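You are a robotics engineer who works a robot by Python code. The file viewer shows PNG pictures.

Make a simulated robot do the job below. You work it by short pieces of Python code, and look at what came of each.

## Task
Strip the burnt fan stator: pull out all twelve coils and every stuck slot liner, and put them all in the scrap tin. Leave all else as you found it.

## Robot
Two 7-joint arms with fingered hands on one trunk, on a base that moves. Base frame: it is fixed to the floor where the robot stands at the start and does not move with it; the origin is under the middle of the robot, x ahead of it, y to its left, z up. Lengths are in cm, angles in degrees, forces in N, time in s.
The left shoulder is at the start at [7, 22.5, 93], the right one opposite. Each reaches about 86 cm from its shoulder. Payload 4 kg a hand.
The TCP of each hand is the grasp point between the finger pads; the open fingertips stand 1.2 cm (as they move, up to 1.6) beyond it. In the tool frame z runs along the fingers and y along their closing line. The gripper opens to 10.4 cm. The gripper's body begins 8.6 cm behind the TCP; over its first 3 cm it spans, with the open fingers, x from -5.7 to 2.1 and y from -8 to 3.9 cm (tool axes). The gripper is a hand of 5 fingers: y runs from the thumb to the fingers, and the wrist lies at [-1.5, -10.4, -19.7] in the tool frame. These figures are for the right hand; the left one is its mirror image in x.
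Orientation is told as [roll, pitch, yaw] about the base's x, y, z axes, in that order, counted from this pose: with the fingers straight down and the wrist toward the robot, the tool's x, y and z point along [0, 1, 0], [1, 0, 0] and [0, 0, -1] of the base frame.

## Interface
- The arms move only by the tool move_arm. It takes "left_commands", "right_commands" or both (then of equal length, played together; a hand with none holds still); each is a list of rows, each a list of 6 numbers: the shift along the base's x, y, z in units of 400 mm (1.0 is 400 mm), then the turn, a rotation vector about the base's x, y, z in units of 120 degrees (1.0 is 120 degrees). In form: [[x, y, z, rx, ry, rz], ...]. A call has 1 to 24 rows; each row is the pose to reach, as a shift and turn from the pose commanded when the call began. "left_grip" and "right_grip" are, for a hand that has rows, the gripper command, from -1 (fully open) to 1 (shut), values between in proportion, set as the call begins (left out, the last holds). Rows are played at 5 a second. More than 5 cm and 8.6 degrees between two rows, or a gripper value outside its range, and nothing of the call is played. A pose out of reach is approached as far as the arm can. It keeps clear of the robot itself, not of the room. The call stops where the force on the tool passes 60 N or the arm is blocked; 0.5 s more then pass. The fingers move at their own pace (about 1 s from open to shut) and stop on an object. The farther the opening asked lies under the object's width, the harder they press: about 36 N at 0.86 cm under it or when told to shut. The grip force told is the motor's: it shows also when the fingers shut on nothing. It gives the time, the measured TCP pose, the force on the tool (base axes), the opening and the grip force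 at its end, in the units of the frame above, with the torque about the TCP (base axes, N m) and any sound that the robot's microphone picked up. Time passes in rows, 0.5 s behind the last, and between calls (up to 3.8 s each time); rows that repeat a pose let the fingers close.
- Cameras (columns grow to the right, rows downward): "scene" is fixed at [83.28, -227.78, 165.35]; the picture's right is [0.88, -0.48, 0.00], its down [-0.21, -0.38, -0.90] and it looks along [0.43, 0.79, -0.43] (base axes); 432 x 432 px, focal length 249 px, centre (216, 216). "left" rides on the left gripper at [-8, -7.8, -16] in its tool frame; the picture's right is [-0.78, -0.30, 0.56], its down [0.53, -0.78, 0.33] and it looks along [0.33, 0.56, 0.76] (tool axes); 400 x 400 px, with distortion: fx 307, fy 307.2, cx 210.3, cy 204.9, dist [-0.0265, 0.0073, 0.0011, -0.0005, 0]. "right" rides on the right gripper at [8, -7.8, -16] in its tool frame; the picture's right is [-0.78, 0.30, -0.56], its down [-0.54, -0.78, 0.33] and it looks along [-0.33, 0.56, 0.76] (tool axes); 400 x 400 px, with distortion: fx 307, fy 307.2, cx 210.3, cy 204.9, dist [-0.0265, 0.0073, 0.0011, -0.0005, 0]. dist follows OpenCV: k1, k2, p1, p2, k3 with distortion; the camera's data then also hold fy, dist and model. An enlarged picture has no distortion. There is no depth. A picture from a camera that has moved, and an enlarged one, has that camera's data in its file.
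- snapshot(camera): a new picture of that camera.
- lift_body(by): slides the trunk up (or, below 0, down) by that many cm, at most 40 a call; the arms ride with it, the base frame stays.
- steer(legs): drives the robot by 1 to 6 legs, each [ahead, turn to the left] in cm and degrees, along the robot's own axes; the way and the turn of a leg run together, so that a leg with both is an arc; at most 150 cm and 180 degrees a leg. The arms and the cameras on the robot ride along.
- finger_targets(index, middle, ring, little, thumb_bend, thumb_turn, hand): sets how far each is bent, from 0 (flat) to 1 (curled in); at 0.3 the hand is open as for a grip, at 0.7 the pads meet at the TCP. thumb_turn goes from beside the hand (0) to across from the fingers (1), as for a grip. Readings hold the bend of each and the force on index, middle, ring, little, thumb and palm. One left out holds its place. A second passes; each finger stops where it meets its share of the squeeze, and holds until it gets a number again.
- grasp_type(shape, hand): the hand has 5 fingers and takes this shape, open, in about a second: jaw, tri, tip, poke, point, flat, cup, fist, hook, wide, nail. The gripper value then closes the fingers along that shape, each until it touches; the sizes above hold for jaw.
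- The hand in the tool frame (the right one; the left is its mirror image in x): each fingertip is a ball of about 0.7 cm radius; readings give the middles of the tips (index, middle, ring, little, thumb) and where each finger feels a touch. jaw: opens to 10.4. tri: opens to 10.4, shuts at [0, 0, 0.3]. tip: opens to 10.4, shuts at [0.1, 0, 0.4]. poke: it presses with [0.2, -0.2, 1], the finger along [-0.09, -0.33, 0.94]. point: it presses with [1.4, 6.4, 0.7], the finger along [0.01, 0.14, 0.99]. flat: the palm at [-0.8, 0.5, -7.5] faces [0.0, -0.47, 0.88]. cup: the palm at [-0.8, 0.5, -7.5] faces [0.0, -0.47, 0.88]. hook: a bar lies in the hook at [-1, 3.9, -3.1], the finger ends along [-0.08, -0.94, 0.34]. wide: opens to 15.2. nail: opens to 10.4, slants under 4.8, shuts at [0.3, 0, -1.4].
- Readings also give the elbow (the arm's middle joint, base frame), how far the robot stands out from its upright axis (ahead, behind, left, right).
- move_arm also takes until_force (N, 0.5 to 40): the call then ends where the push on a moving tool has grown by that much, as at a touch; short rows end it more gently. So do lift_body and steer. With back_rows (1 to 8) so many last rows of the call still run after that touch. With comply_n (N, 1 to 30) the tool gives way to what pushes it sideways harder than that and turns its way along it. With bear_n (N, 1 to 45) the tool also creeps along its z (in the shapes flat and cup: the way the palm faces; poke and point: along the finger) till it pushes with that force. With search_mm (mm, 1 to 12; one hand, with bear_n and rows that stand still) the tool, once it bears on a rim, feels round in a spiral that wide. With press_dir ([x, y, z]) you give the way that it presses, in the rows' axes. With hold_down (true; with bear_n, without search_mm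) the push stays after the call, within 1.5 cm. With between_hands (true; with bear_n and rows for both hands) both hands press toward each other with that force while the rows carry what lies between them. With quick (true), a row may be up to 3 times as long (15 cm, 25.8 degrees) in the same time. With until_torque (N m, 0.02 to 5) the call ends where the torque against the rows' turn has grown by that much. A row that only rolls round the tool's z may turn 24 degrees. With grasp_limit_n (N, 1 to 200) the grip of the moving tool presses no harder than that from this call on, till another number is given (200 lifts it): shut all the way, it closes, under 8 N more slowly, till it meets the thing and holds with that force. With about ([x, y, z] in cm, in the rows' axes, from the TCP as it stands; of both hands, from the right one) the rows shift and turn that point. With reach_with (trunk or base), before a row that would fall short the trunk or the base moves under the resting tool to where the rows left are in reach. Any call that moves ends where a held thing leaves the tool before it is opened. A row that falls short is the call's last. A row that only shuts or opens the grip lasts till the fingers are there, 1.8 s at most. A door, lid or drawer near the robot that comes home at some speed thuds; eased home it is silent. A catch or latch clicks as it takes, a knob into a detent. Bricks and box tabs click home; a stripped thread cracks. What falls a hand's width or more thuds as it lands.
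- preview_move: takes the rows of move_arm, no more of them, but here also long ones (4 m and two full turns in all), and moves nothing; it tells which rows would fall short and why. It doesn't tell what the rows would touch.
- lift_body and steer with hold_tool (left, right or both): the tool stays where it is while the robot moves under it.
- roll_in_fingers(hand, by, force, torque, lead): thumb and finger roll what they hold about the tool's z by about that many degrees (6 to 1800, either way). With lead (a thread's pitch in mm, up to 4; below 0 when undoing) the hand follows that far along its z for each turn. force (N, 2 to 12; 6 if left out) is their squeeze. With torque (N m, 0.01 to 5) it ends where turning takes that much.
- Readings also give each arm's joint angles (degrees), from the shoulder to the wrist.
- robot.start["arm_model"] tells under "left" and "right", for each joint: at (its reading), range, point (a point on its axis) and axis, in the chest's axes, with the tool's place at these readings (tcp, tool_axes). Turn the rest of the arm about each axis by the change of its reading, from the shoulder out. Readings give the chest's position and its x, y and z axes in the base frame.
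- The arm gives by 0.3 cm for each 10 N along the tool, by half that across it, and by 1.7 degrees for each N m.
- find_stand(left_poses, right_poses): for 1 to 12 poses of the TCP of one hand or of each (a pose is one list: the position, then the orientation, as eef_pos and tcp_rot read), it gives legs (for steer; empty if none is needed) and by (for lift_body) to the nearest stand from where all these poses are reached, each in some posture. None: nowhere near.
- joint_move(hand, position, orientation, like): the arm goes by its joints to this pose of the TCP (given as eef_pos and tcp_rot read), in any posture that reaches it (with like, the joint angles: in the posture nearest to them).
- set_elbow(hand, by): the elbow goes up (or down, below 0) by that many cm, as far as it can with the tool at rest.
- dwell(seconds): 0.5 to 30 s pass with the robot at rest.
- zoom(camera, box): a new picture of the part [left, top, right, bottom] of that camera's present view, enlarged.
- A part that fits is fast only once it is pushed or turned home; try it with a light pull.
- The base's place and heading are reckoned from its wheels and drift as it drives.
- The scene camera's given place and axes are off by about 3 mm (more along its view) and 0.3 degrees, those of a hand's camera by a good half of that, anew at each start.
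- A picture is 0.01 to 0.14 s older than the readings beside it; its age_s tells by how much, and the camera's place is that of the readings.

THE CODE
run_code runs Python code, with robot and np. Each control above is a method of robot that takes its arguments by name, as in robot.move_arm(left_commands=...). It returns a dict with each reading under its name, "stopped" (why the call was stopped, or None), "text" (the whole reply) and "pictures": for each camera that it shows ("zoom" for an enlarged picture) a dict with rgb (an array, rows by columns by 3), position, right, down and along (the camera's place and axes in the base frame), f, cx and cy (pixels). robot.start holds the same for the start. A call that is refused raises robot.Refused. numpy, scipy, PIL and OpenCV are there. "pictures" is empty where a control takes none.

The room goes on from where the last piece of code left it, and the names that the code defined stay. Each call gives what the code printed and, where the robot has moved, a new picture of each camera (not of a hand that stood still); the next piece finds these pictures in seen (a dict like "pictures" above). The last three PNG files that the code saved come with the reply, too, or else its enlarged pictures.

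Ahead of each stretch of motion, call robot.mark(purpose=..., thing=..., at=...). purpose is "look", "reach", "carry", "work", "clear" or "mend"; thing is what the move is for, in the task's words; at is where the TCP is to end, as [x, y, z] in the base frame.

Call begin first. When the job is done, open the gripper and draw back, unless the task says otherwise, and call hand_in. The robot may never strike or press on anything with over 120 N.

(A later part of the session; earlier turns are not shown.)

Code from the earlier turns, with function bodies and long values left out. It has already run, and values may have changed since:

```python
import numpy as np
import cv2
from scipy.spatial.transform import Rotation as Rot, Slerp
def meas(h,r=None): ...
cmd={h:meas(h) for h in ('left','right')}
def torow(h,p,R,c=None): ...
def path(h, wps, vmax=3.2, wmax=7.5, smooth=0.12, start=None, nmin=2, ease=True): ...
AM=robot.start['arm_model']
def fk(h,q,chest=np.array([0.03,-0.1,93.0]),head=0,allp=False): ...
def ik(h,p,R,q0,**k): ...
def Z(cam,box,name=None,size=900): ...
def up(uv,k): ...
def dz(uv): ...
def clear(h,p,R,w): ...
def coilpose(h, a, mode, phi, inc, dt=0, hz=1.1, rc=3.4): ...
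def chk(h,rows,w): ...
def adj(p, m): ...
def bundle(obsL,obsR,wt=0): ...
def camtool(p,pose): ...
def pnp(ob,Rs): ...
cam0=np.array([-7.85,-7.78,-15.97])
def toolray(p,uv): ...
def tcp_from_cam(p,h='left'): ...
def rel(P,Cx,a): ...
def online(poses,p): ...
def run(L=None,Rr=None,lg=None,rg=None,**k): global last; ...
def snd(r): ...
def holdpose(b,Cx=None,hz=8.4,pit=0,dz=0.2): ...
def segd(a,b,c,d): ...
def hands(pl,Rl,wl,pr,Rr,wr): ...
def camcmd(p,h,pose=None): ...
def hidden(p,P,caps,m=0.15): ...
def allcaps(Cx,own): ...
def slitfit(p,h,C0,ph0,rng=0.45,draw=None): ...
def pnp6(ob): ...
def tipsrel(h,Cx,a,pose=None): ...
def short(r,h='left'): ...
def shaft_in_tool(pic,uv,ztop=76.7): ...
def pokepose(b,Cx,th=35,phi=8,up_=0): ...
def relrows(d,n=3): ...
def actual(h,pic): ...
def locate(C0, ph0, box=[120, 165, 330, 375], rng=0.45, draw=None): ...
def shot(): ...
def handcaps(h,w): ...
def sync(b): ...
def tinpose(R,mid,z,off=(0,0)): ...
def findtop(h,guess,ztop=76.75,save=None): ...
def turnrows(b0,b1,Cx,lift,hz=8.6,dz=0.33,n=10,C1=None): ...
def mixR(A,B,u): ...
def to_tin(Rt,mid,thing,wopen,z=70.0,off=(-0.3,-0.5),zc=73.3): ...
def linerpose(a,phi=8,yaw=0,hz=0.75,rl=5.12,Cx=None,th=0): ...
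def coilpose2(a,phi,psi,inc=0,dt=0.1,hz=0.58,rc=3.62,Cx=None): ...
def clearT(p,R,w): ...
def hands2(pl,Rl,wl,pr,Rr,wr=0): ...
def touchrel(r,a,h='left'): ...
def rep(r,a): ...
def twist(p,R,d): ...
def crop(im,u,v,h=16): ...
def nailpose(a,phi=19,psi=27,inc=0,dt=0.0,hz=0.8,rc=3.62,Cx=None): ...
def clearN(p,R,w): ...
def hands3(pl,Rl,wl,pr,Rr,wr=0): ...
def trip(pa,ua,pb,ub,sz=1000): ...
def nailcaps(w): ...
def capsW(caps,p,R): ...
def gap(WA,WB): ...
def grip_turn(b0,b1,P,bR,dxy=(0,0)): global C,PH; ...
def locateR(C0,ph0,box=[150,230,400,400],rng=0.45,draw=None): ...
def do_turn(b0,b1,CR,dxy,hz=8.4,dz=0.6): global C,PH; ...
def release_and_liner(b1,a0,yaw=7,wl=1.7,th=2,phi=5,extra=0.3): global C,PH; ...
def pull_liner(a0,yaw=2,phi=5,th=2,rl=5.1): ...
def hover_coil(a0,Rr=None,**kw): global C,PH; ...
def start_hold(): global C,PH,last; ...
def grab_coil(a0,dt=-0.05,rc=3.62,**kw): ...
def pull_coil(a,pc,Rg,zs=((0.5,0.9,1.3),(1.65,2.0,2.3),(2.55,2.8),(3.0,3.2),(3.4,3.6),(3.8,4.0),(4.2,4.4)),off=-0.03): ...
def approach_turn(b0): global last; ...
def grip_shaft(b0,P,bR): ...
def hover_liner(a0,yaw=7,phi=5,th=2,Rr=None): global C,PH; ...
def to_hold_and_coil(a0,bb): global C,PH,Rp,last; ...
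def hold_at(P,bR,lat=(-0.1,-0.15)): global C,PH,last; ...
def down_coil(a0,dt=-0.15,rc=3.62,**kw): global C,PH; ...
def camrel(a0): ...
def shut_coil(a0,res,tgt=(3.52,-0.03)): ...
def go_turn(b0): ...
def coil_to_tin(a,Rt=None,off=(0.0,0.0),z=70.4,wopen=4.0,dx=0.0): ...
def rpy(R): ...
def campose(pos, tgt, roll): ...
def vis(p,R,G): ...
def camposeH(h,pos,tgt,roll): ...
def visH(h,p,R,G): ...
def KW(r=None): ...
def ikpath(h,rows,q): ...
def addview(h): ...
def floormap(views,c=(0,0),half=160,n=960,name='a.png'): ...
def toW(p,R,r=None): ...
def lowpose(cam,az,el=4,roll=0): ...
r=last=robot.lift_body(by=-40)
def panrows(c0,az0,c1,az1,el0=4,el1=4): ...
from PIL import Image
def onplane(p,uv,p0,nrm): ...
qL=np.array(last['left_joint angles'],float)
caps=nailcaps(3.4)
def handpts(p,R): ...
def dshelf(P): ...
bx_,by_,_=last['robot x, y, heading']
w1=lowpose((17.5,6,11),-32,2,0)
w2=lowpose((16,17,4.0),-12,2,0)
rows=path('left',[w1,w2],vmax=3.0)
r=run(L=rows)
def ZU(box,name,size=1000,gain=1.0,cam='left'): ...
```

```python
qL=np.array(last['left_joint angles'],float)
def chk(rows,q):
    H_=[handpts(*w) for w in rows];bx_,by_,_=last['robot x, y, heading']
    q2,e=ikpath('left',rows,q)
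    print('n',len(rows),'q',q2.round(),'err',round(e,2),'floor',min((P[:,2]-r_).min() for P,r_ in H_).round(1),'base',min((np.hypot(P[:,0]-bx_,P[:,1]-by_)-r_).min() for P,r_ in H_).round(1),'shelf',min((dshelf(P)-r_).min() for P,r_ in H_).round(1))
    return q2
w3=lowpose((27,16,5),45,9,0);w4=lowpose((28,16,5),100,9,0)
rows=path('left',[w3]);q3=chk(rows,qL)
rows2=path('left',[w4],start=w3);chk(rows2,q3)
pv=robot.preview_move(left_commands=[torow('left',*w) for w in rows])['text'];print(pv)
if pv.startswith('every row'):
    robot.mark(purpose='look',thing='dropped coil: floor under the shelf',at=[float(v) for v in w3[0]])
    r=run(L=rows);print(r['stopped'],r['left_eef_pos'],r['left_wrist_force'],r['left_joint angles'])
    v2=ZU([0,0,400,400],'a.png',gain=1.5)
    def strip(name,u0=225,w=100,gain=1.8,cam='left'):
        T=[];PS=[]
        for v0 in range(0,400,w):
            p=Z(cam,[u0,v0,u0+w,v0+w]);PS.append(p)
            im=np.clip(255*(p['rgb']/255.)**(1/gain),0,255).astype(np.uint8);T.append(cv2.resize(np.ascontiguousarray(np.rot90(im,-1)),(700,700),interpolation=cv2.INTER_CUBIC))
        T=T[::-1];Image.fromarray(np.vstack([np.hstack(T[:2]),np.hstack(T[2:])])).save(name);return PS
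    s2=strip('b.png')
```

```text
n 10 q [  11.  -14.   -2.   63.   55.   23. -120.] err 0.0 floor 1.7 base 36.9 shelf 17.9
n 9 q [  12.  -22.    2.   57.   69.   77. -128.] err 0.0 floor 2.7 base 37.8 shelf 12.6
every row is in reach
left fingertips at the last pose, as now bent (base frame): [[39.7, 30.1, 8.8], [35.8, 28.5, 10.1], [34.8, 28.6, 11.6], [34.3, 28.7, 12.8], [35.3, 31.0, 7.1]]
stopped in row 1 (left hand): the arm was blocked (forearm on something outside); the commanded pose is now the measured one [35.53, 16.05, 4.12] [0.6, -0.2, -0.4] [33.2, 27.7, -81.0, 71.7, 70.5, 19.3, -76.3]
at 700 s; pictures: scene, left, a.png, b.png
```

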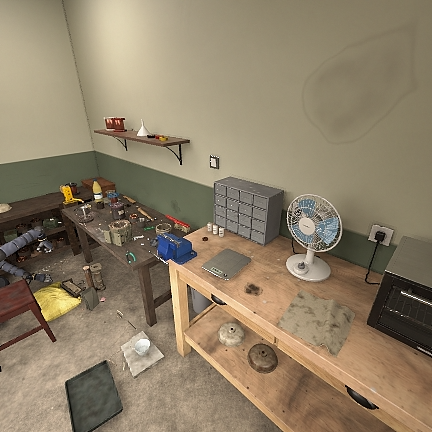

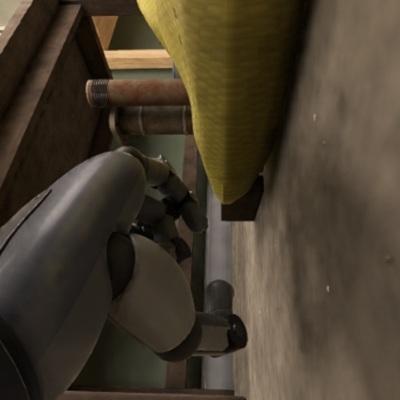

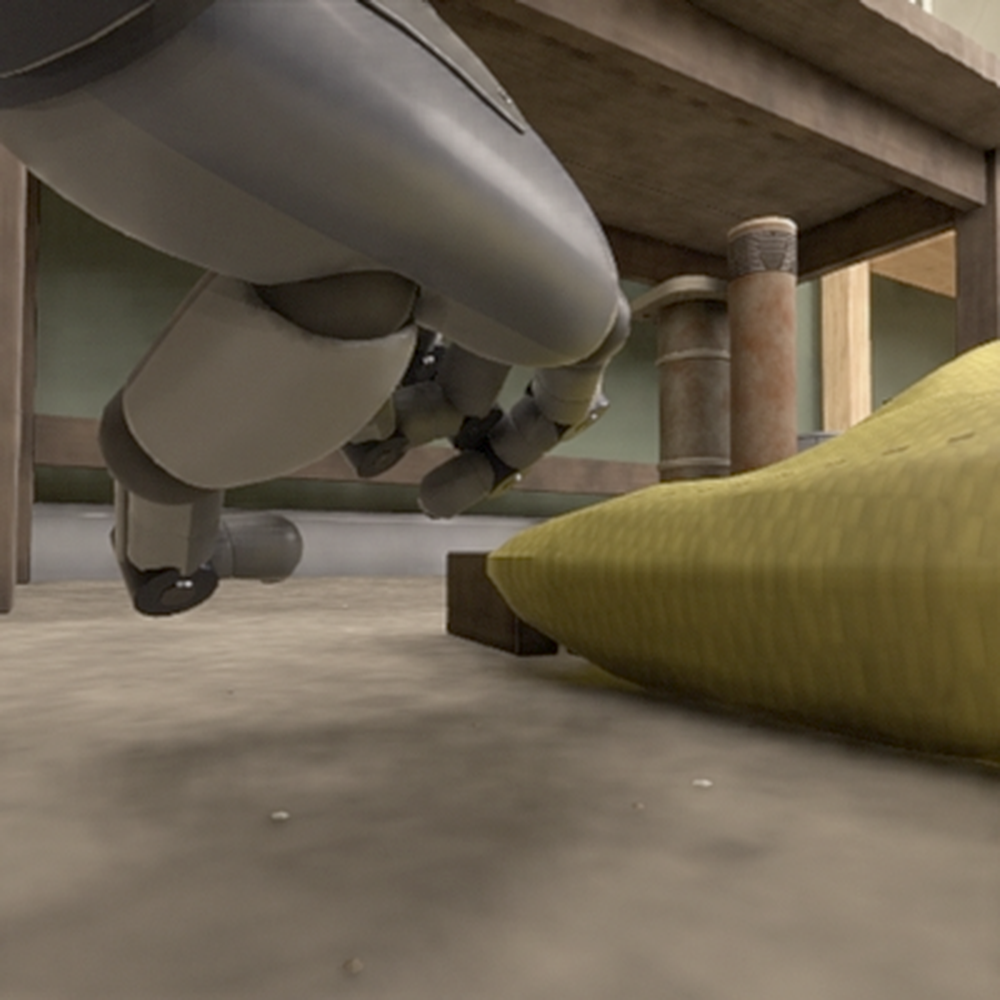

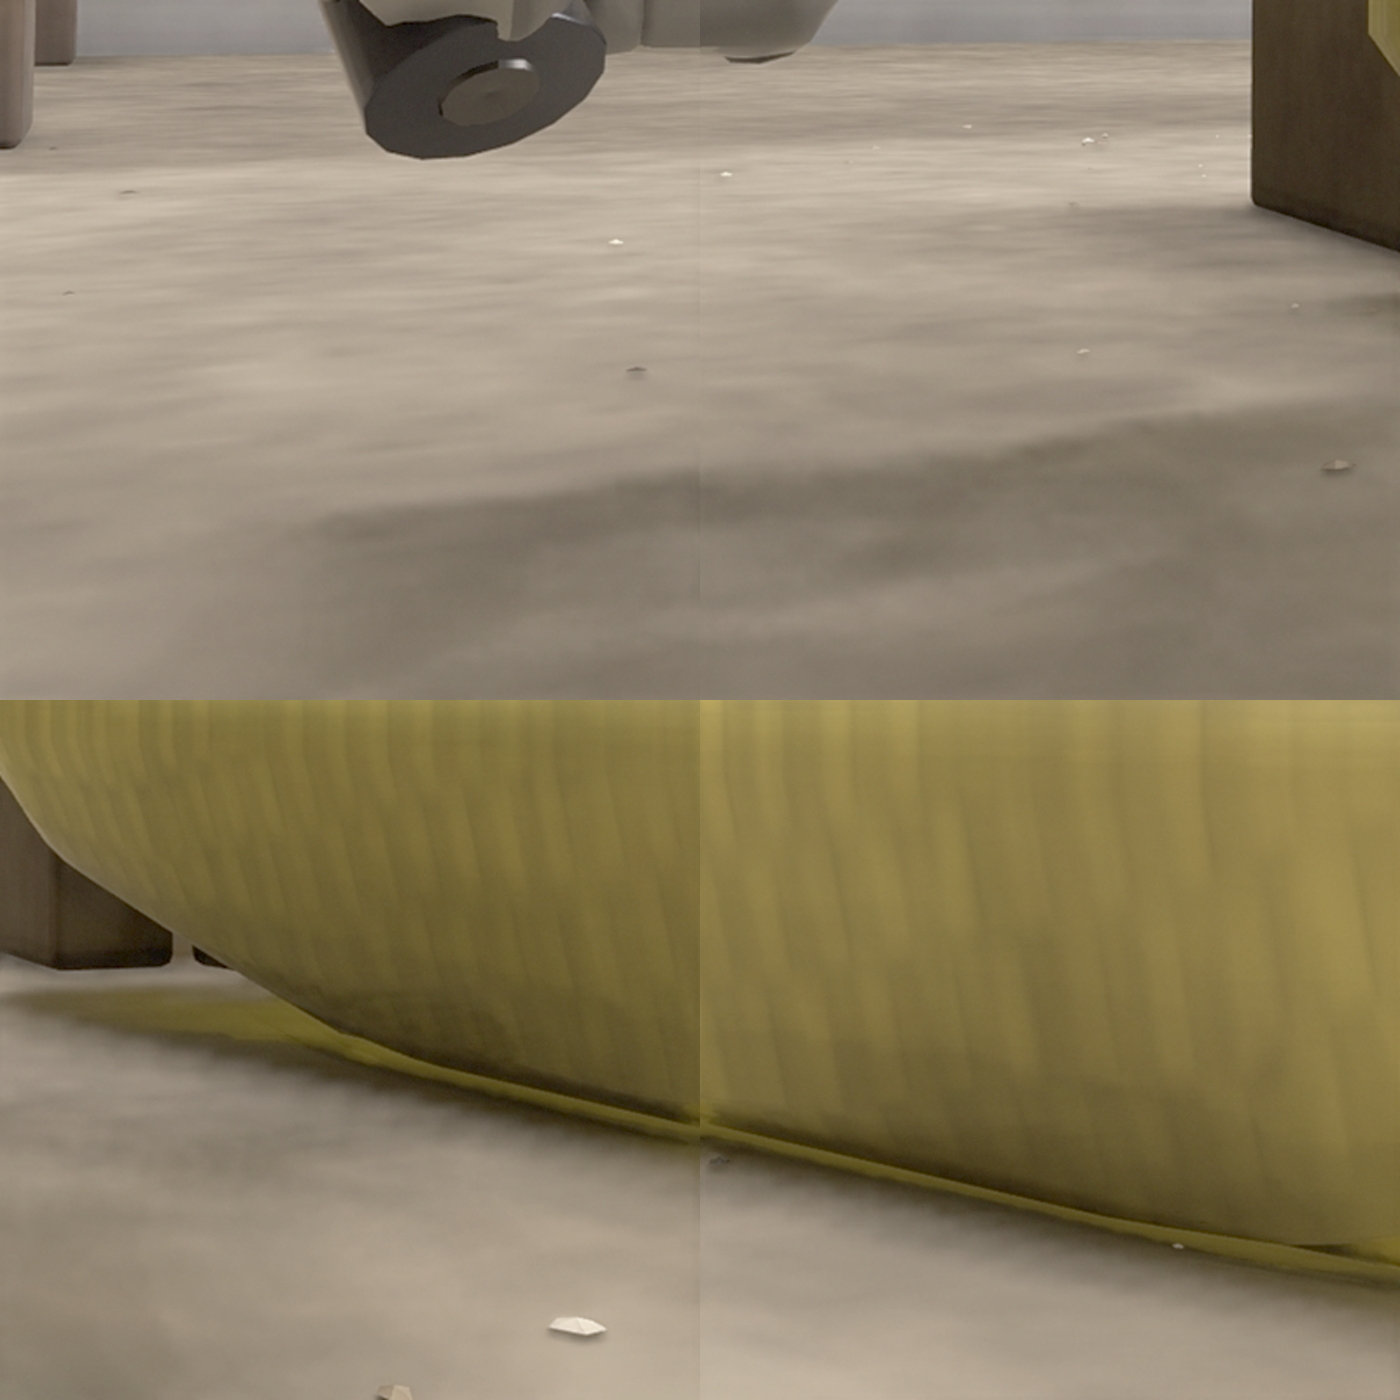

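```python
print(last['text'])
qL=np.array(last['left_joint angles'],float)
P_,R_,pts=fk('left',qL,allp=True,**KW());print(pts.round(1),dshelf(pts).round(1))
for q_ in ([29.1, 27.2, -73.3, 72.0, 60.0, 15.4, -71.0],[49.5, -6.7, -117.4, 46.6, 58.7, 27.5, -46.4]):
    P_,R_,pts=fk('left',np.array(q_),allp=True,**KW());print(pts[3].round(1),dshelf(pts).round(1))
ps=Z('scene',[0,225,75,300],'s.png',1000)
pr=Z('right',[0,0,400,400],'r.png')
```

```text
t: 700.1
left_eef_pos: [35.53, 16.05, 4.12]
left_tcp_rot: [55.8, -18.7, -67.2]
left_wrist_force: [0.6, -0.2, -0.4]
left_ft_torque: [-0.03, -0.03, 0.01]
left_grip_width: 3.42
left_grip_force: 0.1
left_shape: nail
left_bend: [0.69, 0.93, 0.95, 0.96, 0.48, 1.0]
left_finger forces: [0.0, 0.0, 0.1, 0.1, 0.0, 0.0]
left_fingertips: [[-0.23, 2.42, -1.39], [0.9, -0.41, -4.73], [2.53, -0.71, -5.65], [3.59, -0.76, -6.18], [-0.05, -2.44, -1.51]]
left_joint angles: [33.2, 27.7, -81.0, 71.7, 70.5, 19.3, -76.3]
left_elbow: [-6.74, 35.81, 29.72]
right_eef_pos: [41.1, -14.82, 52.09]
right_tcp_rot: [9.2, 34.9, 15.1]
right_wrist_force: [-0.5, -0.1, -0.6]
right_ft_torque: [-0.01, -0.02, -0.02]
right_grip_width: 2.82
right_grip_force: 0.0
right_shape: nail
right_bend: [0.7, 0.93, 0.95, 0.96, 0.5, 1.0]
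right_finger forces: [0.0, 0.0, 0.0, 0.0, 0.0, 0.0]
right_fingertips: [[0.19, 2.11, -1.34], [-0.87, -0.22, -4.67], [-2.47, -0.7, -5.49], [-3.67, -0.88, -6.17], [0.2, -2.19, -1.52]]
right_joint angles: [-44.1, 134.9, 51.8, 81.4, 125.3, -86.8, 36.6]
right_elbow: [22.56, -39.76, 71.37]
left joints allow a turn about the tool's z of: [240.0, -60.0]
the left forearm leant on something, up to 34 N
trunk travel left (down, up): [-4.2, 89.8]
robot x, y, heading: [-16.48, -6.44, 20.2]
stands out: [59.6, 27.0, 43.4, 52.6]
chest position: [-16.56, -6.28, 54.7]
chest axes: [[0.9388, 0.3445, -0.0004], [-0.3445, 0.9388, -0.0002], [0.0003, 0.0003, 1.0]]
stops so far: 1
stopped in row 1 (left hand): the arm was blocked (forearm on something outside); the commanded pose is now the measured one
[[-15.4  10.7  54.7]
 [-17.8  17.2  54.7]
 [-14.9  23.2  47.4]
 [ -6.7  35.8  29.7]
 [  0.6  32.8  23.3]
 [ 15.7  23.   12.4]
 [ 20.6  20.8  11.2]] [24.2 17.2 12.4  3.   8.2 22.2 25.9]
[-8.1 35.  28.6] [24.2 17.2 12.5  3.3  8.3 22.  25.6]
[ 6.8 20.3 32.9] [24.2 17.2 18.1 22.  28.  43.  48.1]
at 700 s; pictures: s.png, r.png
```

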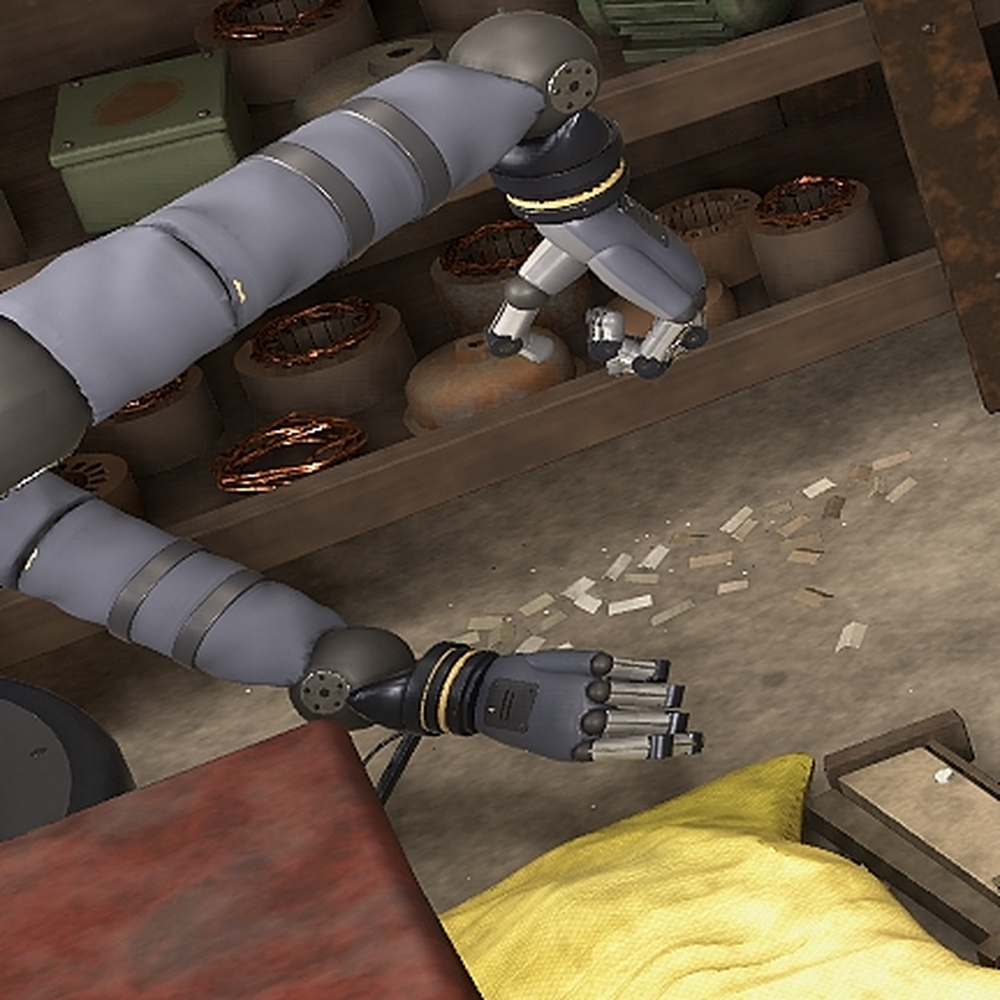

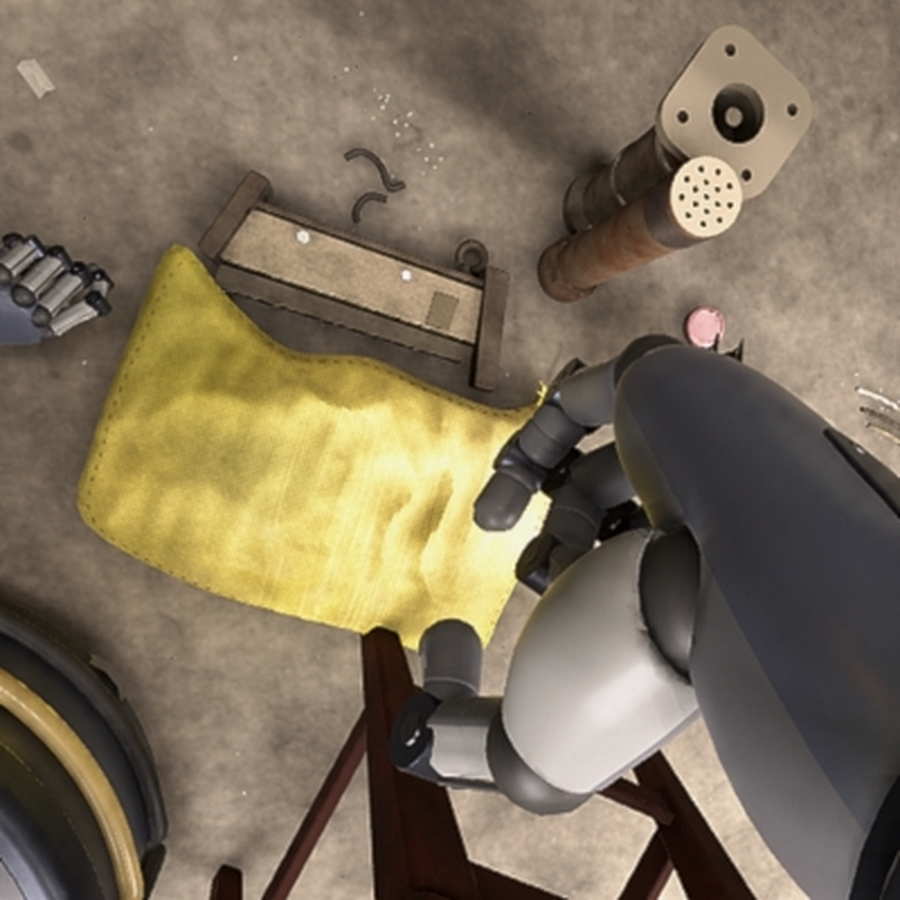

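```python
robot.mark(purpose='mend',thing='left elbow away from the shelf',at=[float(v) for v in last['left_eef_pos']])
r=robot.set_elbow(hand='left',by=-3);last=r;cmd['left']=meas('left');print(r['stopped'],r['left_elbow'],r['left_joint angles'],[l for l in r['text'].split('\n') if 'lean' in l])
qL=np.array(last['left_joint angles'],float)
P_,R_,pts=fk('left',qL,allp=True,**KW())
WR=R_.T@(pts[5]-P_);LU=np.linalg.norm(pts[3]-pts[1]);LF=np.linalg.norm(pts[5]-pts[3]);print(WR.round(2),LU,LF,dshelf(pts).round(1))
def elbow_worst(p,R,r=None):
    sh=fk('left',qL,allp=True,**KW(r))[2][1];w=R@WR+p;d=np.linalg.norm(w-sh);u=(w-sh)/d
    a=(LU**2-LF**2+d*d)/(2*d);rad=np.sqrt(max(LU**2-a*a,0));c=sh+a*u;n=np.array([0.313,-0.95,0])
    return round(float(dshelf(c[None])[0]-rad*np.sqrt(1-(n@u)**2)),1),round(float(d),1)
wa=lowpose((22,12,5),8,5,0);w3=lowpose((27,11,5),45,9,0);w4=lowpose((29,14,5),100,9,0)
rows=path('left',[wa,w3]);q3=chk(rows,qL);print([elbow_worst(*w) for w in [cmd['left']]+rows])
rows2=path('left',[w4],start=w3);chk(rows2,q3);print([elbow_worst(*w) for w in rows2])
print(robot.preview_move(left_commands=[torow('left',*w) for w in rows+rows2])['text'])
```

```text
None [-9.61, 33.3, 27.06] [24.2, 25.2, -64.7, 71.7, 40.1, 11.7, -57.1] ['the left forearm leant on something, up to 8 N']
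[  1.51 -10.44 -19.72] 33.06363239541325 31.060150656174603 [24.2 17.2 12.9  4.3  9.1 22.2 25.8]
n 10 q [   9.  -22.    3.   62.   40.   24. -114.] err 0.0 floor 1.8 base 36.9 shelf 18.9
[(2.9, 54.2), (3.4, 54.3), (4.7, 54.5), (6.2, 55.0), (7.3, 55.2), (7.9, 55.3), (8.5, 55.4), (9.3, 55.7), (10.2, 56.2), (11.0, 56.7), (11.3, 57.0)]
n 9 q [  14.  -22.   -2.   53.   72.   82. -127.] err 0.0 floor 2.7 base 36.6 shelf 14.8
[(11.7, 56.9), (12.4, 57.0), (13.1, 57.2), (13.8, 57.5), (14.5, 57.8), (15.0, 58.2), (15.3, 58.6), (15.5, 58.9), (15.5, 59.1)]
every row is in reach
left fingertips at the last pose, as now bent (base frame): [[24.8, 32.5, 9.0], [23.8, 28.3, 10.2], [23.1, 27.6, 11.8], [22.7, 27.2, 12.9], [21.4, 29.3, 7.2]]
at 701 s; pictures: scene
```

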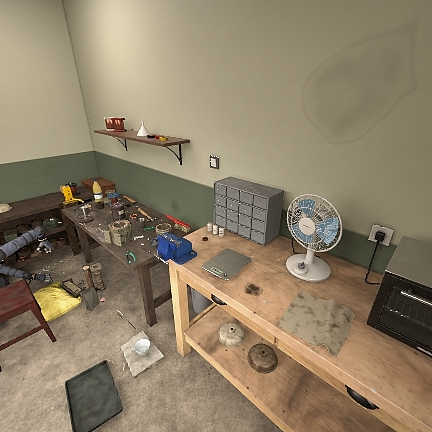

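```python
wa=lowpose((23,10.5,8),-2,4,0);w3=lowpose((28,11,5),45,9,0)
p0_,R0_=cmd['left'];first=(p0_+np.array([2.0,-2.6,1.3]),R0_)
rows=[first]+path('left',[wa,w3],start=first,ease=False)
rows=rows[:-1]+path('left',[w3],start=rows[-2],nmin=2,ease=False)
q3=chk(rows,qL);print([elbow_worst(*w) for w in [cmd['left']]+rows])
robot.mark(purpose='look',thing='dropped coil: floor under the shelf',at=[float(v) for v in w3[0]])
r=run(L=rows);print(r['stopped'],r['left_eef_pos'],r['left_elbow'],r['left_joint angles'],[l for l in r['text'].split('\n') if 'lean' in l])
v2=ZU([0,0,400,400],'a.png',gain=1.5);s2=strip('b.png',u0=235)
```

```text
n 11 q [  11.  -22.    3.   59.   39.   25. -114.] err 0.0 floor 2.7 base 36.9 shelf 21.0
[(2.9, 54.2), (4.7, 54.3), (6.1, 54.4), (7.1, 54.5), (7.8, 54.5), (8.1, 54.5), (8.5, 54.8), (9.2, 55.2), (10.0, 55.8), (11.0, 56.7), (11.6, 57.1), (12.2, 57.7)]
stopped in row 1 (left hand): the arm was blocked (forearm on something outside); the commanded pose is now the measured one [35.1, 15.48, 3.82] [-6.19, 35.74, 29.92] [34.2, 27.5, -83.6, 71.6, 72.9, 20.7, -77.0] ['the left forearm leant on something, up to 35 N']
at 703 s; hardest press of base, trunk or arm so far: 33 N; pictures: scene, left, a.png, b.png
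```

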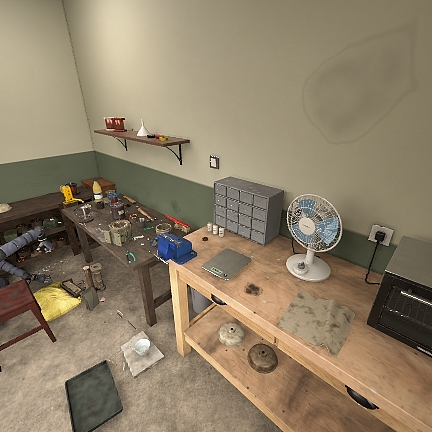

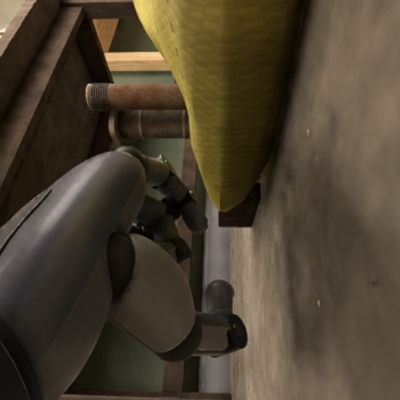

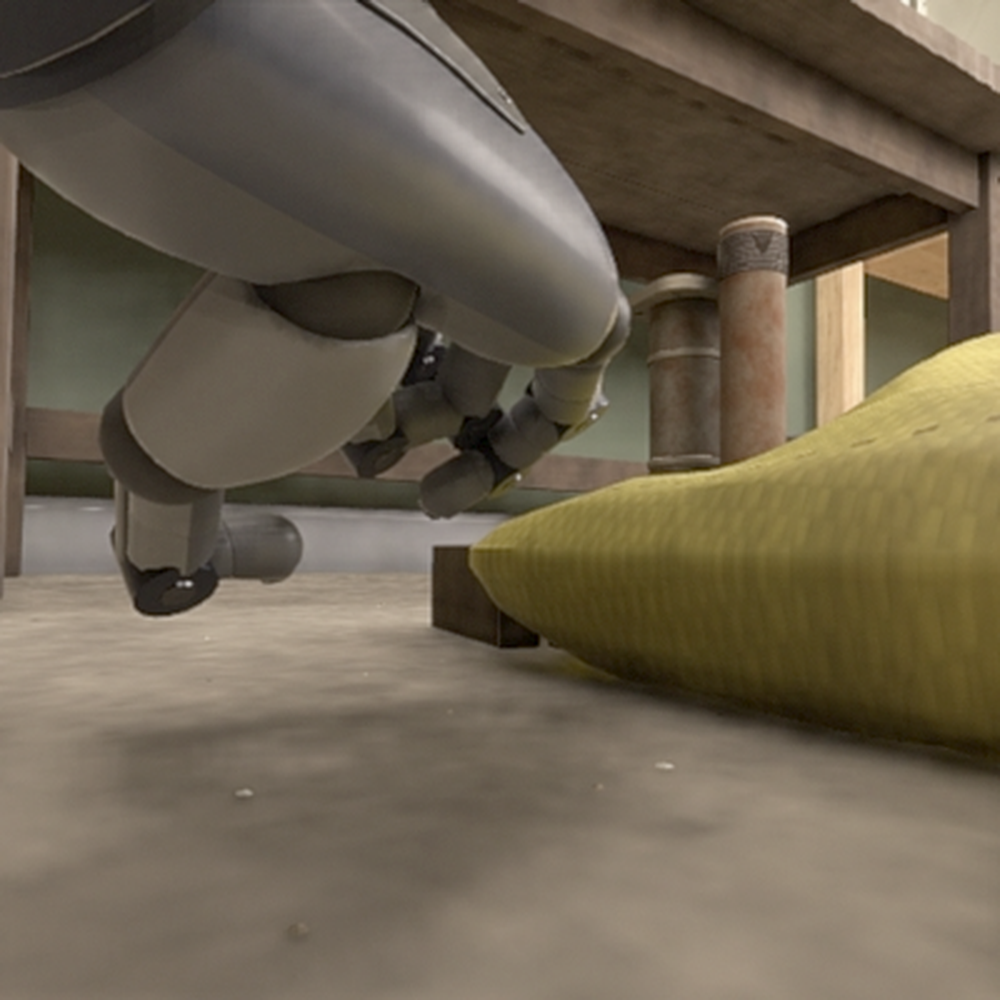

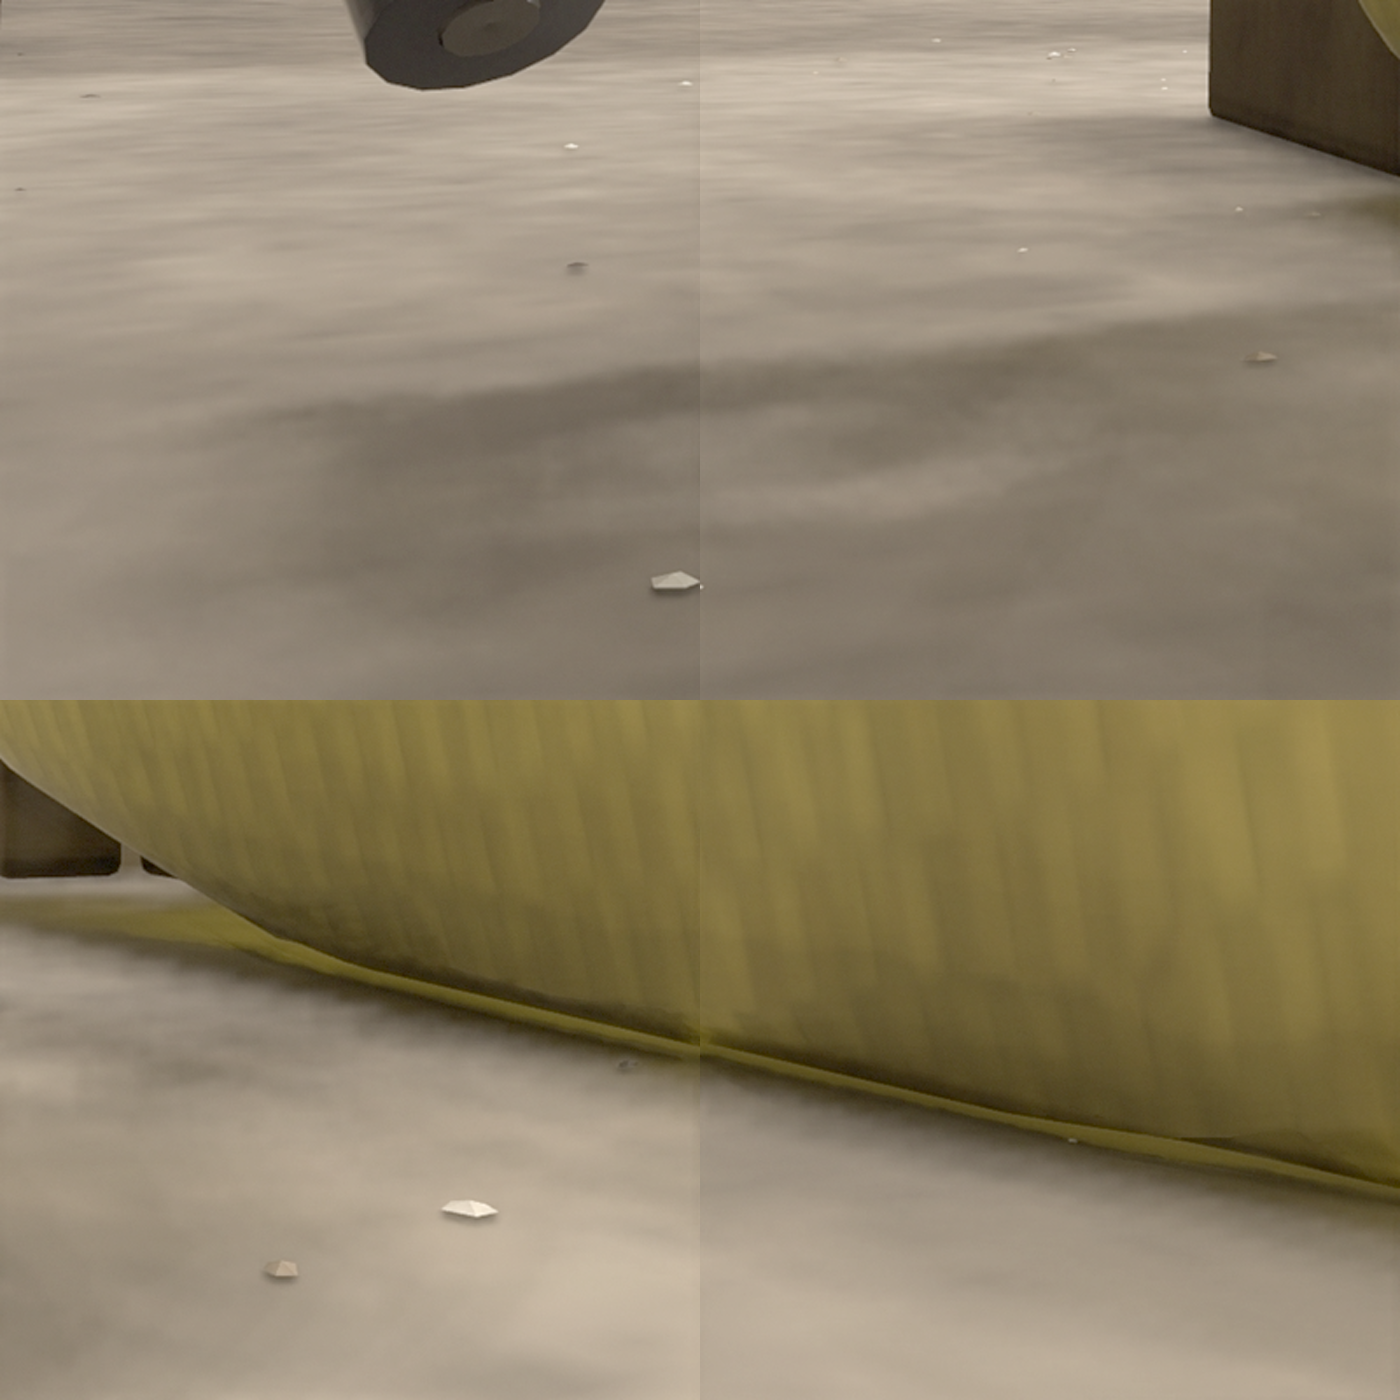

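```python
b_=np.array(last['robot x, y, heading'][:2]+[0.]);Rz=Rot.from_euler('z',-16,degrees=True).as_matrix()
pe=Rz@(np.array(last['left_eef_pos'])-b_)+b_;print(pe.round(1),dshelf((Rz@(np.array(last['left_elbow'])-b_)+b_)[None]),(Rz@(np.array(last['right_eef_pos'])-b_)+b_).round(1))
robot.mark(purpose='mend',thing='left elbow away from the shelf',at=[float(v) for v in pe])
r=robot.steer(legs=[[0,-16]]);last=r
for h in ('left','right'):cmd[h]=meas(h)
print(r['text'])
```

```text
[39.1  0.4  3.8] [11.02109917] [ 36.6 -30.4  52.1]
t: 704.4
left_eef_pos: [39.2, 0.54, 3.78]
left_tcp_rot: [55.6, -19.0, -83.4]
left_wrist_force: [0.8, -0.3, -0.1]
left_ft_torque: [-0.02, -0.01, 0.0]
left_grip_width: 3.42
left_grip_force: 0.1
left_shape: nail
left_bend: [0.69, 0.93, 0.95, 0.96, 0.48, 1.0]
left_finger forces: [0.1, 0.0, 0.1, 0.0, 0.0, 0.1]
left_fingertips: [[-0.23, 2.42, -1.39], [0.9, -0.41, -4.73], [2.53, -0.71, -5.65], [3.59, -0.76, -6.18], [-0.05, -2.44, -1.51]]
left_joint angles: [34.2, 27.4, -83.5, 71.5, 72.6, 20.6, -76.9]
left_elbow: [4.89, 31.21, 30.2]
right_eef_pos: [36.61, -30.3, 51.93]
right_tcp_rot: [9.1, 34.9, -0.8]
right_wrist_force: [0.3, 0.1, -0.8]
right_ft_torque: [-0.02, -0.01, 0.03]
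right_grip_width: 2.82
right_grip_force: 0.0
right_shape: nail
right_bend: [0.7, 0.93, 0.95, 0.96, 0.5, 1.0]
right_finger forces: [0.0, 0.0, 0.1, 0.0, 0.0, 0.1]
right_fingertips: [[0.19, 2.11, -1.34], [-0.87, -0.22, -4.67], [-2.47, -0.7, -5.49], [-3.67, -0.88, -6.17], [0.2, -2.19, -1.52]]
right_joint angles: [-44.2, 134.9, 51.8, 81.4, 125.3, -86.6, 36.6]
right_elbow: [11.61, -49.25, 71.35]
the left forearm leant on something, up to 8 N
trunk travel left (down, up): [-4.3, 89.7]
robot x, y, heading: [-16.75, -6.2, 4.1]
stands out: [59.6, 27.0, 43.1, 52.6]
chest position: [-16.56, -6.29, 54.69]
chest axes: [[0.9974, 0.0725, -0.0002], [-0.0725, 0.9974, 0.0001], [0.0002, -0.0001, 1.0]]
hardest press of base, trunk or arm so far: 33 N
stops so far: 2
at 704 s; hardest press of base, trunk or arm so far: 33 N; pictures: scene, right, left
```

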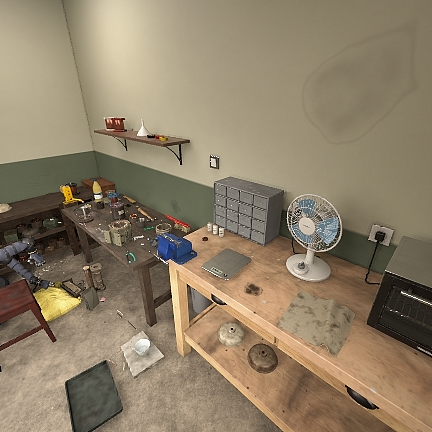

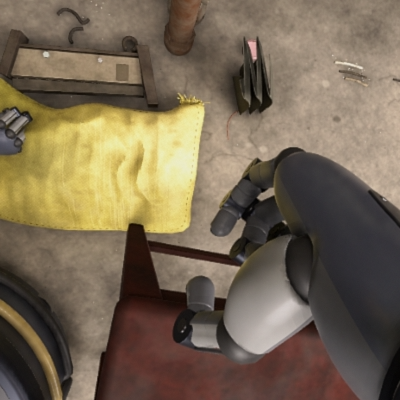

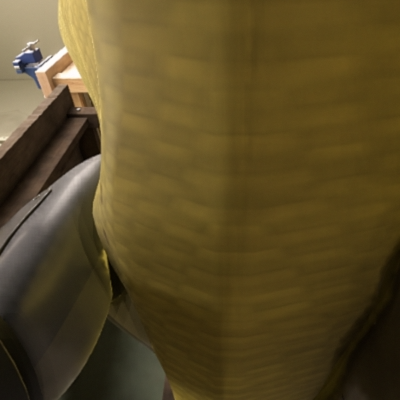

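```python
addview('right')
p1=Z('right',[150,0,300,150],'a.png',1000);p2=Z('right',[0,0,170,170],'b.png',1000)
qL=np.array(last['left_joint angles'],float)
print(elbow_worst(*cmd['left']))
wa=lowpose((24,9,8),5,5,0);w3=lowpose((29,12,5),45,9,0);w4=lowpose((31,15,5),100,9,0)
rows=path('left',[wa,w3]);q3=chk(rows,qL);print([elbow_worst(*w) for w in rows])
rows2=path('left',[w4],start=w3);chk(rows2,q3);print([elbow_worst(*w) for w in rows2])
print(robot.preview_move(left_commands=[torow('left',*w) for w in rows+rows2])['text'])
```

```text
(10.9, 54.3)
n 12 q [  19.   24.  -53.   73.  120.   67. -126.] err 0.0 floor 1.8 base 36.7 shelf 23.4
[(10.2, 53.7), (9.0, 52.6), (8.1, 51.8), (7.5, 51.1), (7.1, 50.6), (7.1, 50.5), (7.3, 50.7), (7.6, 51.2), (8.2, 51.8), (8.8, 52.7), (9.4, 53.4), (9.7, 53.8)]
n 9 q [  15.   11.  -36.   66.  122.  109. -126.] err 0.0 floor 2.7 base 39.0 shelf 14.4
[(10.0, 53.8), (10.7, 53.8), (11.4, 54.0), (12.1, 54.2), (12.6, 54.6), (13.0, 54.9), (13.2, 55.3), (13.3, 55.6), (13.3, 55.7)]
every row is in reach
left fingertips at the last pose, as now bent (base frame): [[26.7, 33.4, 8.9], [25.7, 29.2, 10.2], [25.0, 28.5, 11.8], [24.6, 28.1, 12.9], [23.3, 30.2, 7.2]]
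at 704 s; hardest press of base, trunk or arm so far: 33 N; pictures: scene, a.png, b.png
```

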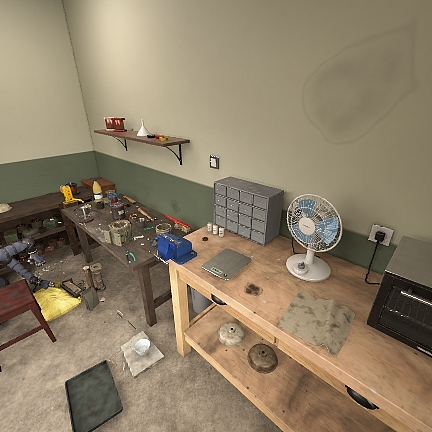

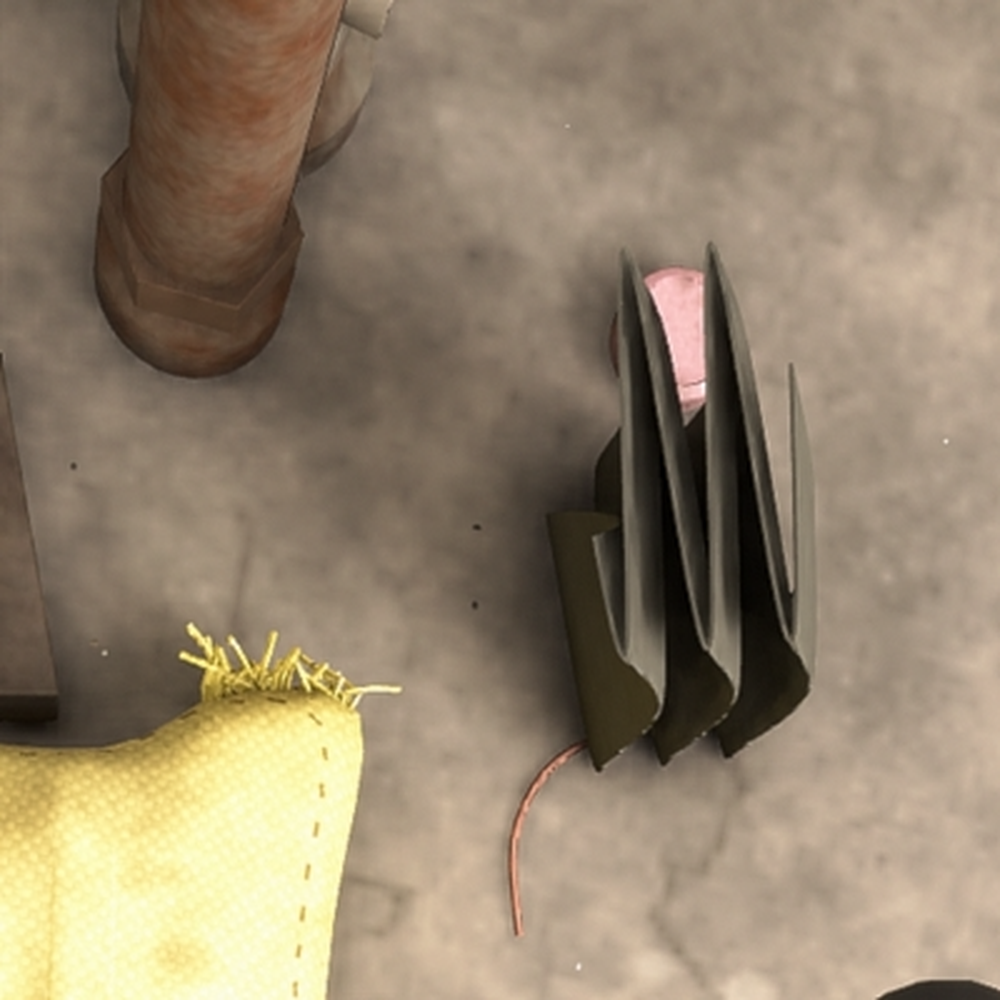

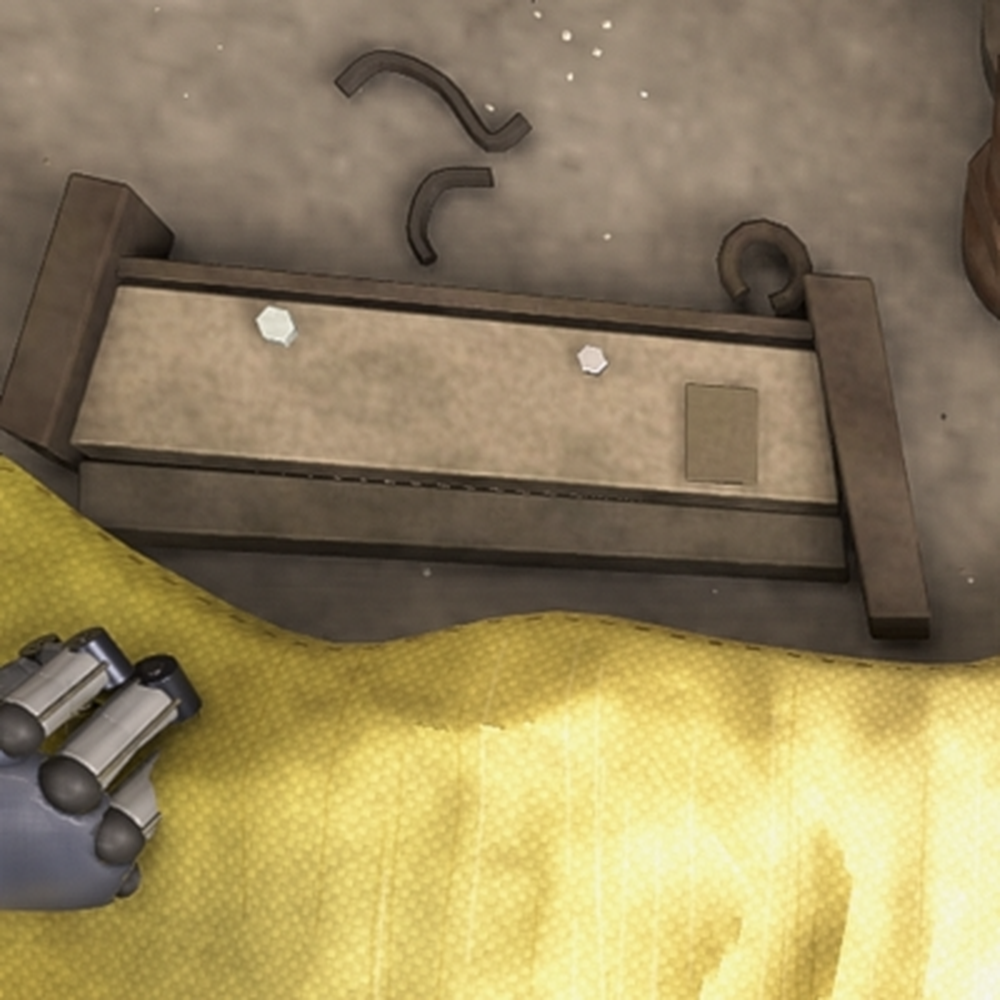

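```python
wa=lowpose((29.5,9,7),8,5,0);w3=lowpose((33,13,5),48,9,0);w4=lowpose((34,16,5),105,9,0)
rows=path('left',[wa,w3]);q3=chk(rows,qL);EW=[elbow_worst(*w) for w in rows];print(EW)
rows2=path('left',[w4],start=w3);chk(rows2,q3);print([elbow_worst(*w) for w in rows2])
pv=robot.preview_move(left_commands=[torow('left',*w) for w in rows+rows2])['text'];print(pv)
if pv.startswith('every row') and min(e[0] for e in EW)>9:
    robot.mark(purpose='look',thing='dropped coil: floor under the shelf',at=[float(v) for v in w3[0]])
    r=run(L=rows);print(r['stopped'],r['left_eef_pos'],r['left_elbow'],r['left_joint angles'],[l for l in r['text'].split('\n') if 'lean' in l])
    v2=ZU([0,0,400,400],'a.png',gain=1.5);s2=strip('b.png',u0=235)
```

```text
n 13 q [  23.   20.  -49.   64.  119.   63. -125.] err 0.0 floor 1.6 base 37.0 shelf 23.1
[(10.6, 54.1), (10.2, 53.8), (9.9, 53.7), (10.0, 53.8), (10.2, 54.0), (10.5, 54.3), (10.6, 54.4), (10.6, 54.4), (10.8, 54.6), (11.0, 55.0), (11.4, 55.5), (11.8, 56.1), (12.0, 56.4)]
n 10 q [  20.    7.  -31.   58.  120.  108. -125.] err 0.0 floor 2.7 base 42.6 shelf 14.2
[(12.3, 56.3), (12.9, 56.2), (13.6, 56.3), (14.2, 56.5), (14.7, 56.8), (15.1, 57.1), (15.4, 57.4), (15.6, 57.7), (15.6, 57.9), (15.5, 57.9)]
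every row is in reach
left fingertips at the last pose, as now bent (base frame): [[28.1, 33.9, 8.9], [27.5, 29.7, 10.2], [26.9, 29.0, 11.8], [26.5, 28.5, 12.9], [25.0, 30.5, 7.2]]
None [43.01, 29.22, 7.69] [0.52, 26.14, 25.47] [20.2, 17.8, -43.2, 64.9, 115.2, 60.6, -127.6] []
at 707 s; hardest press of base, trunk or arm so far: 33 N; pictures: scene, left, a.png, b.png
```

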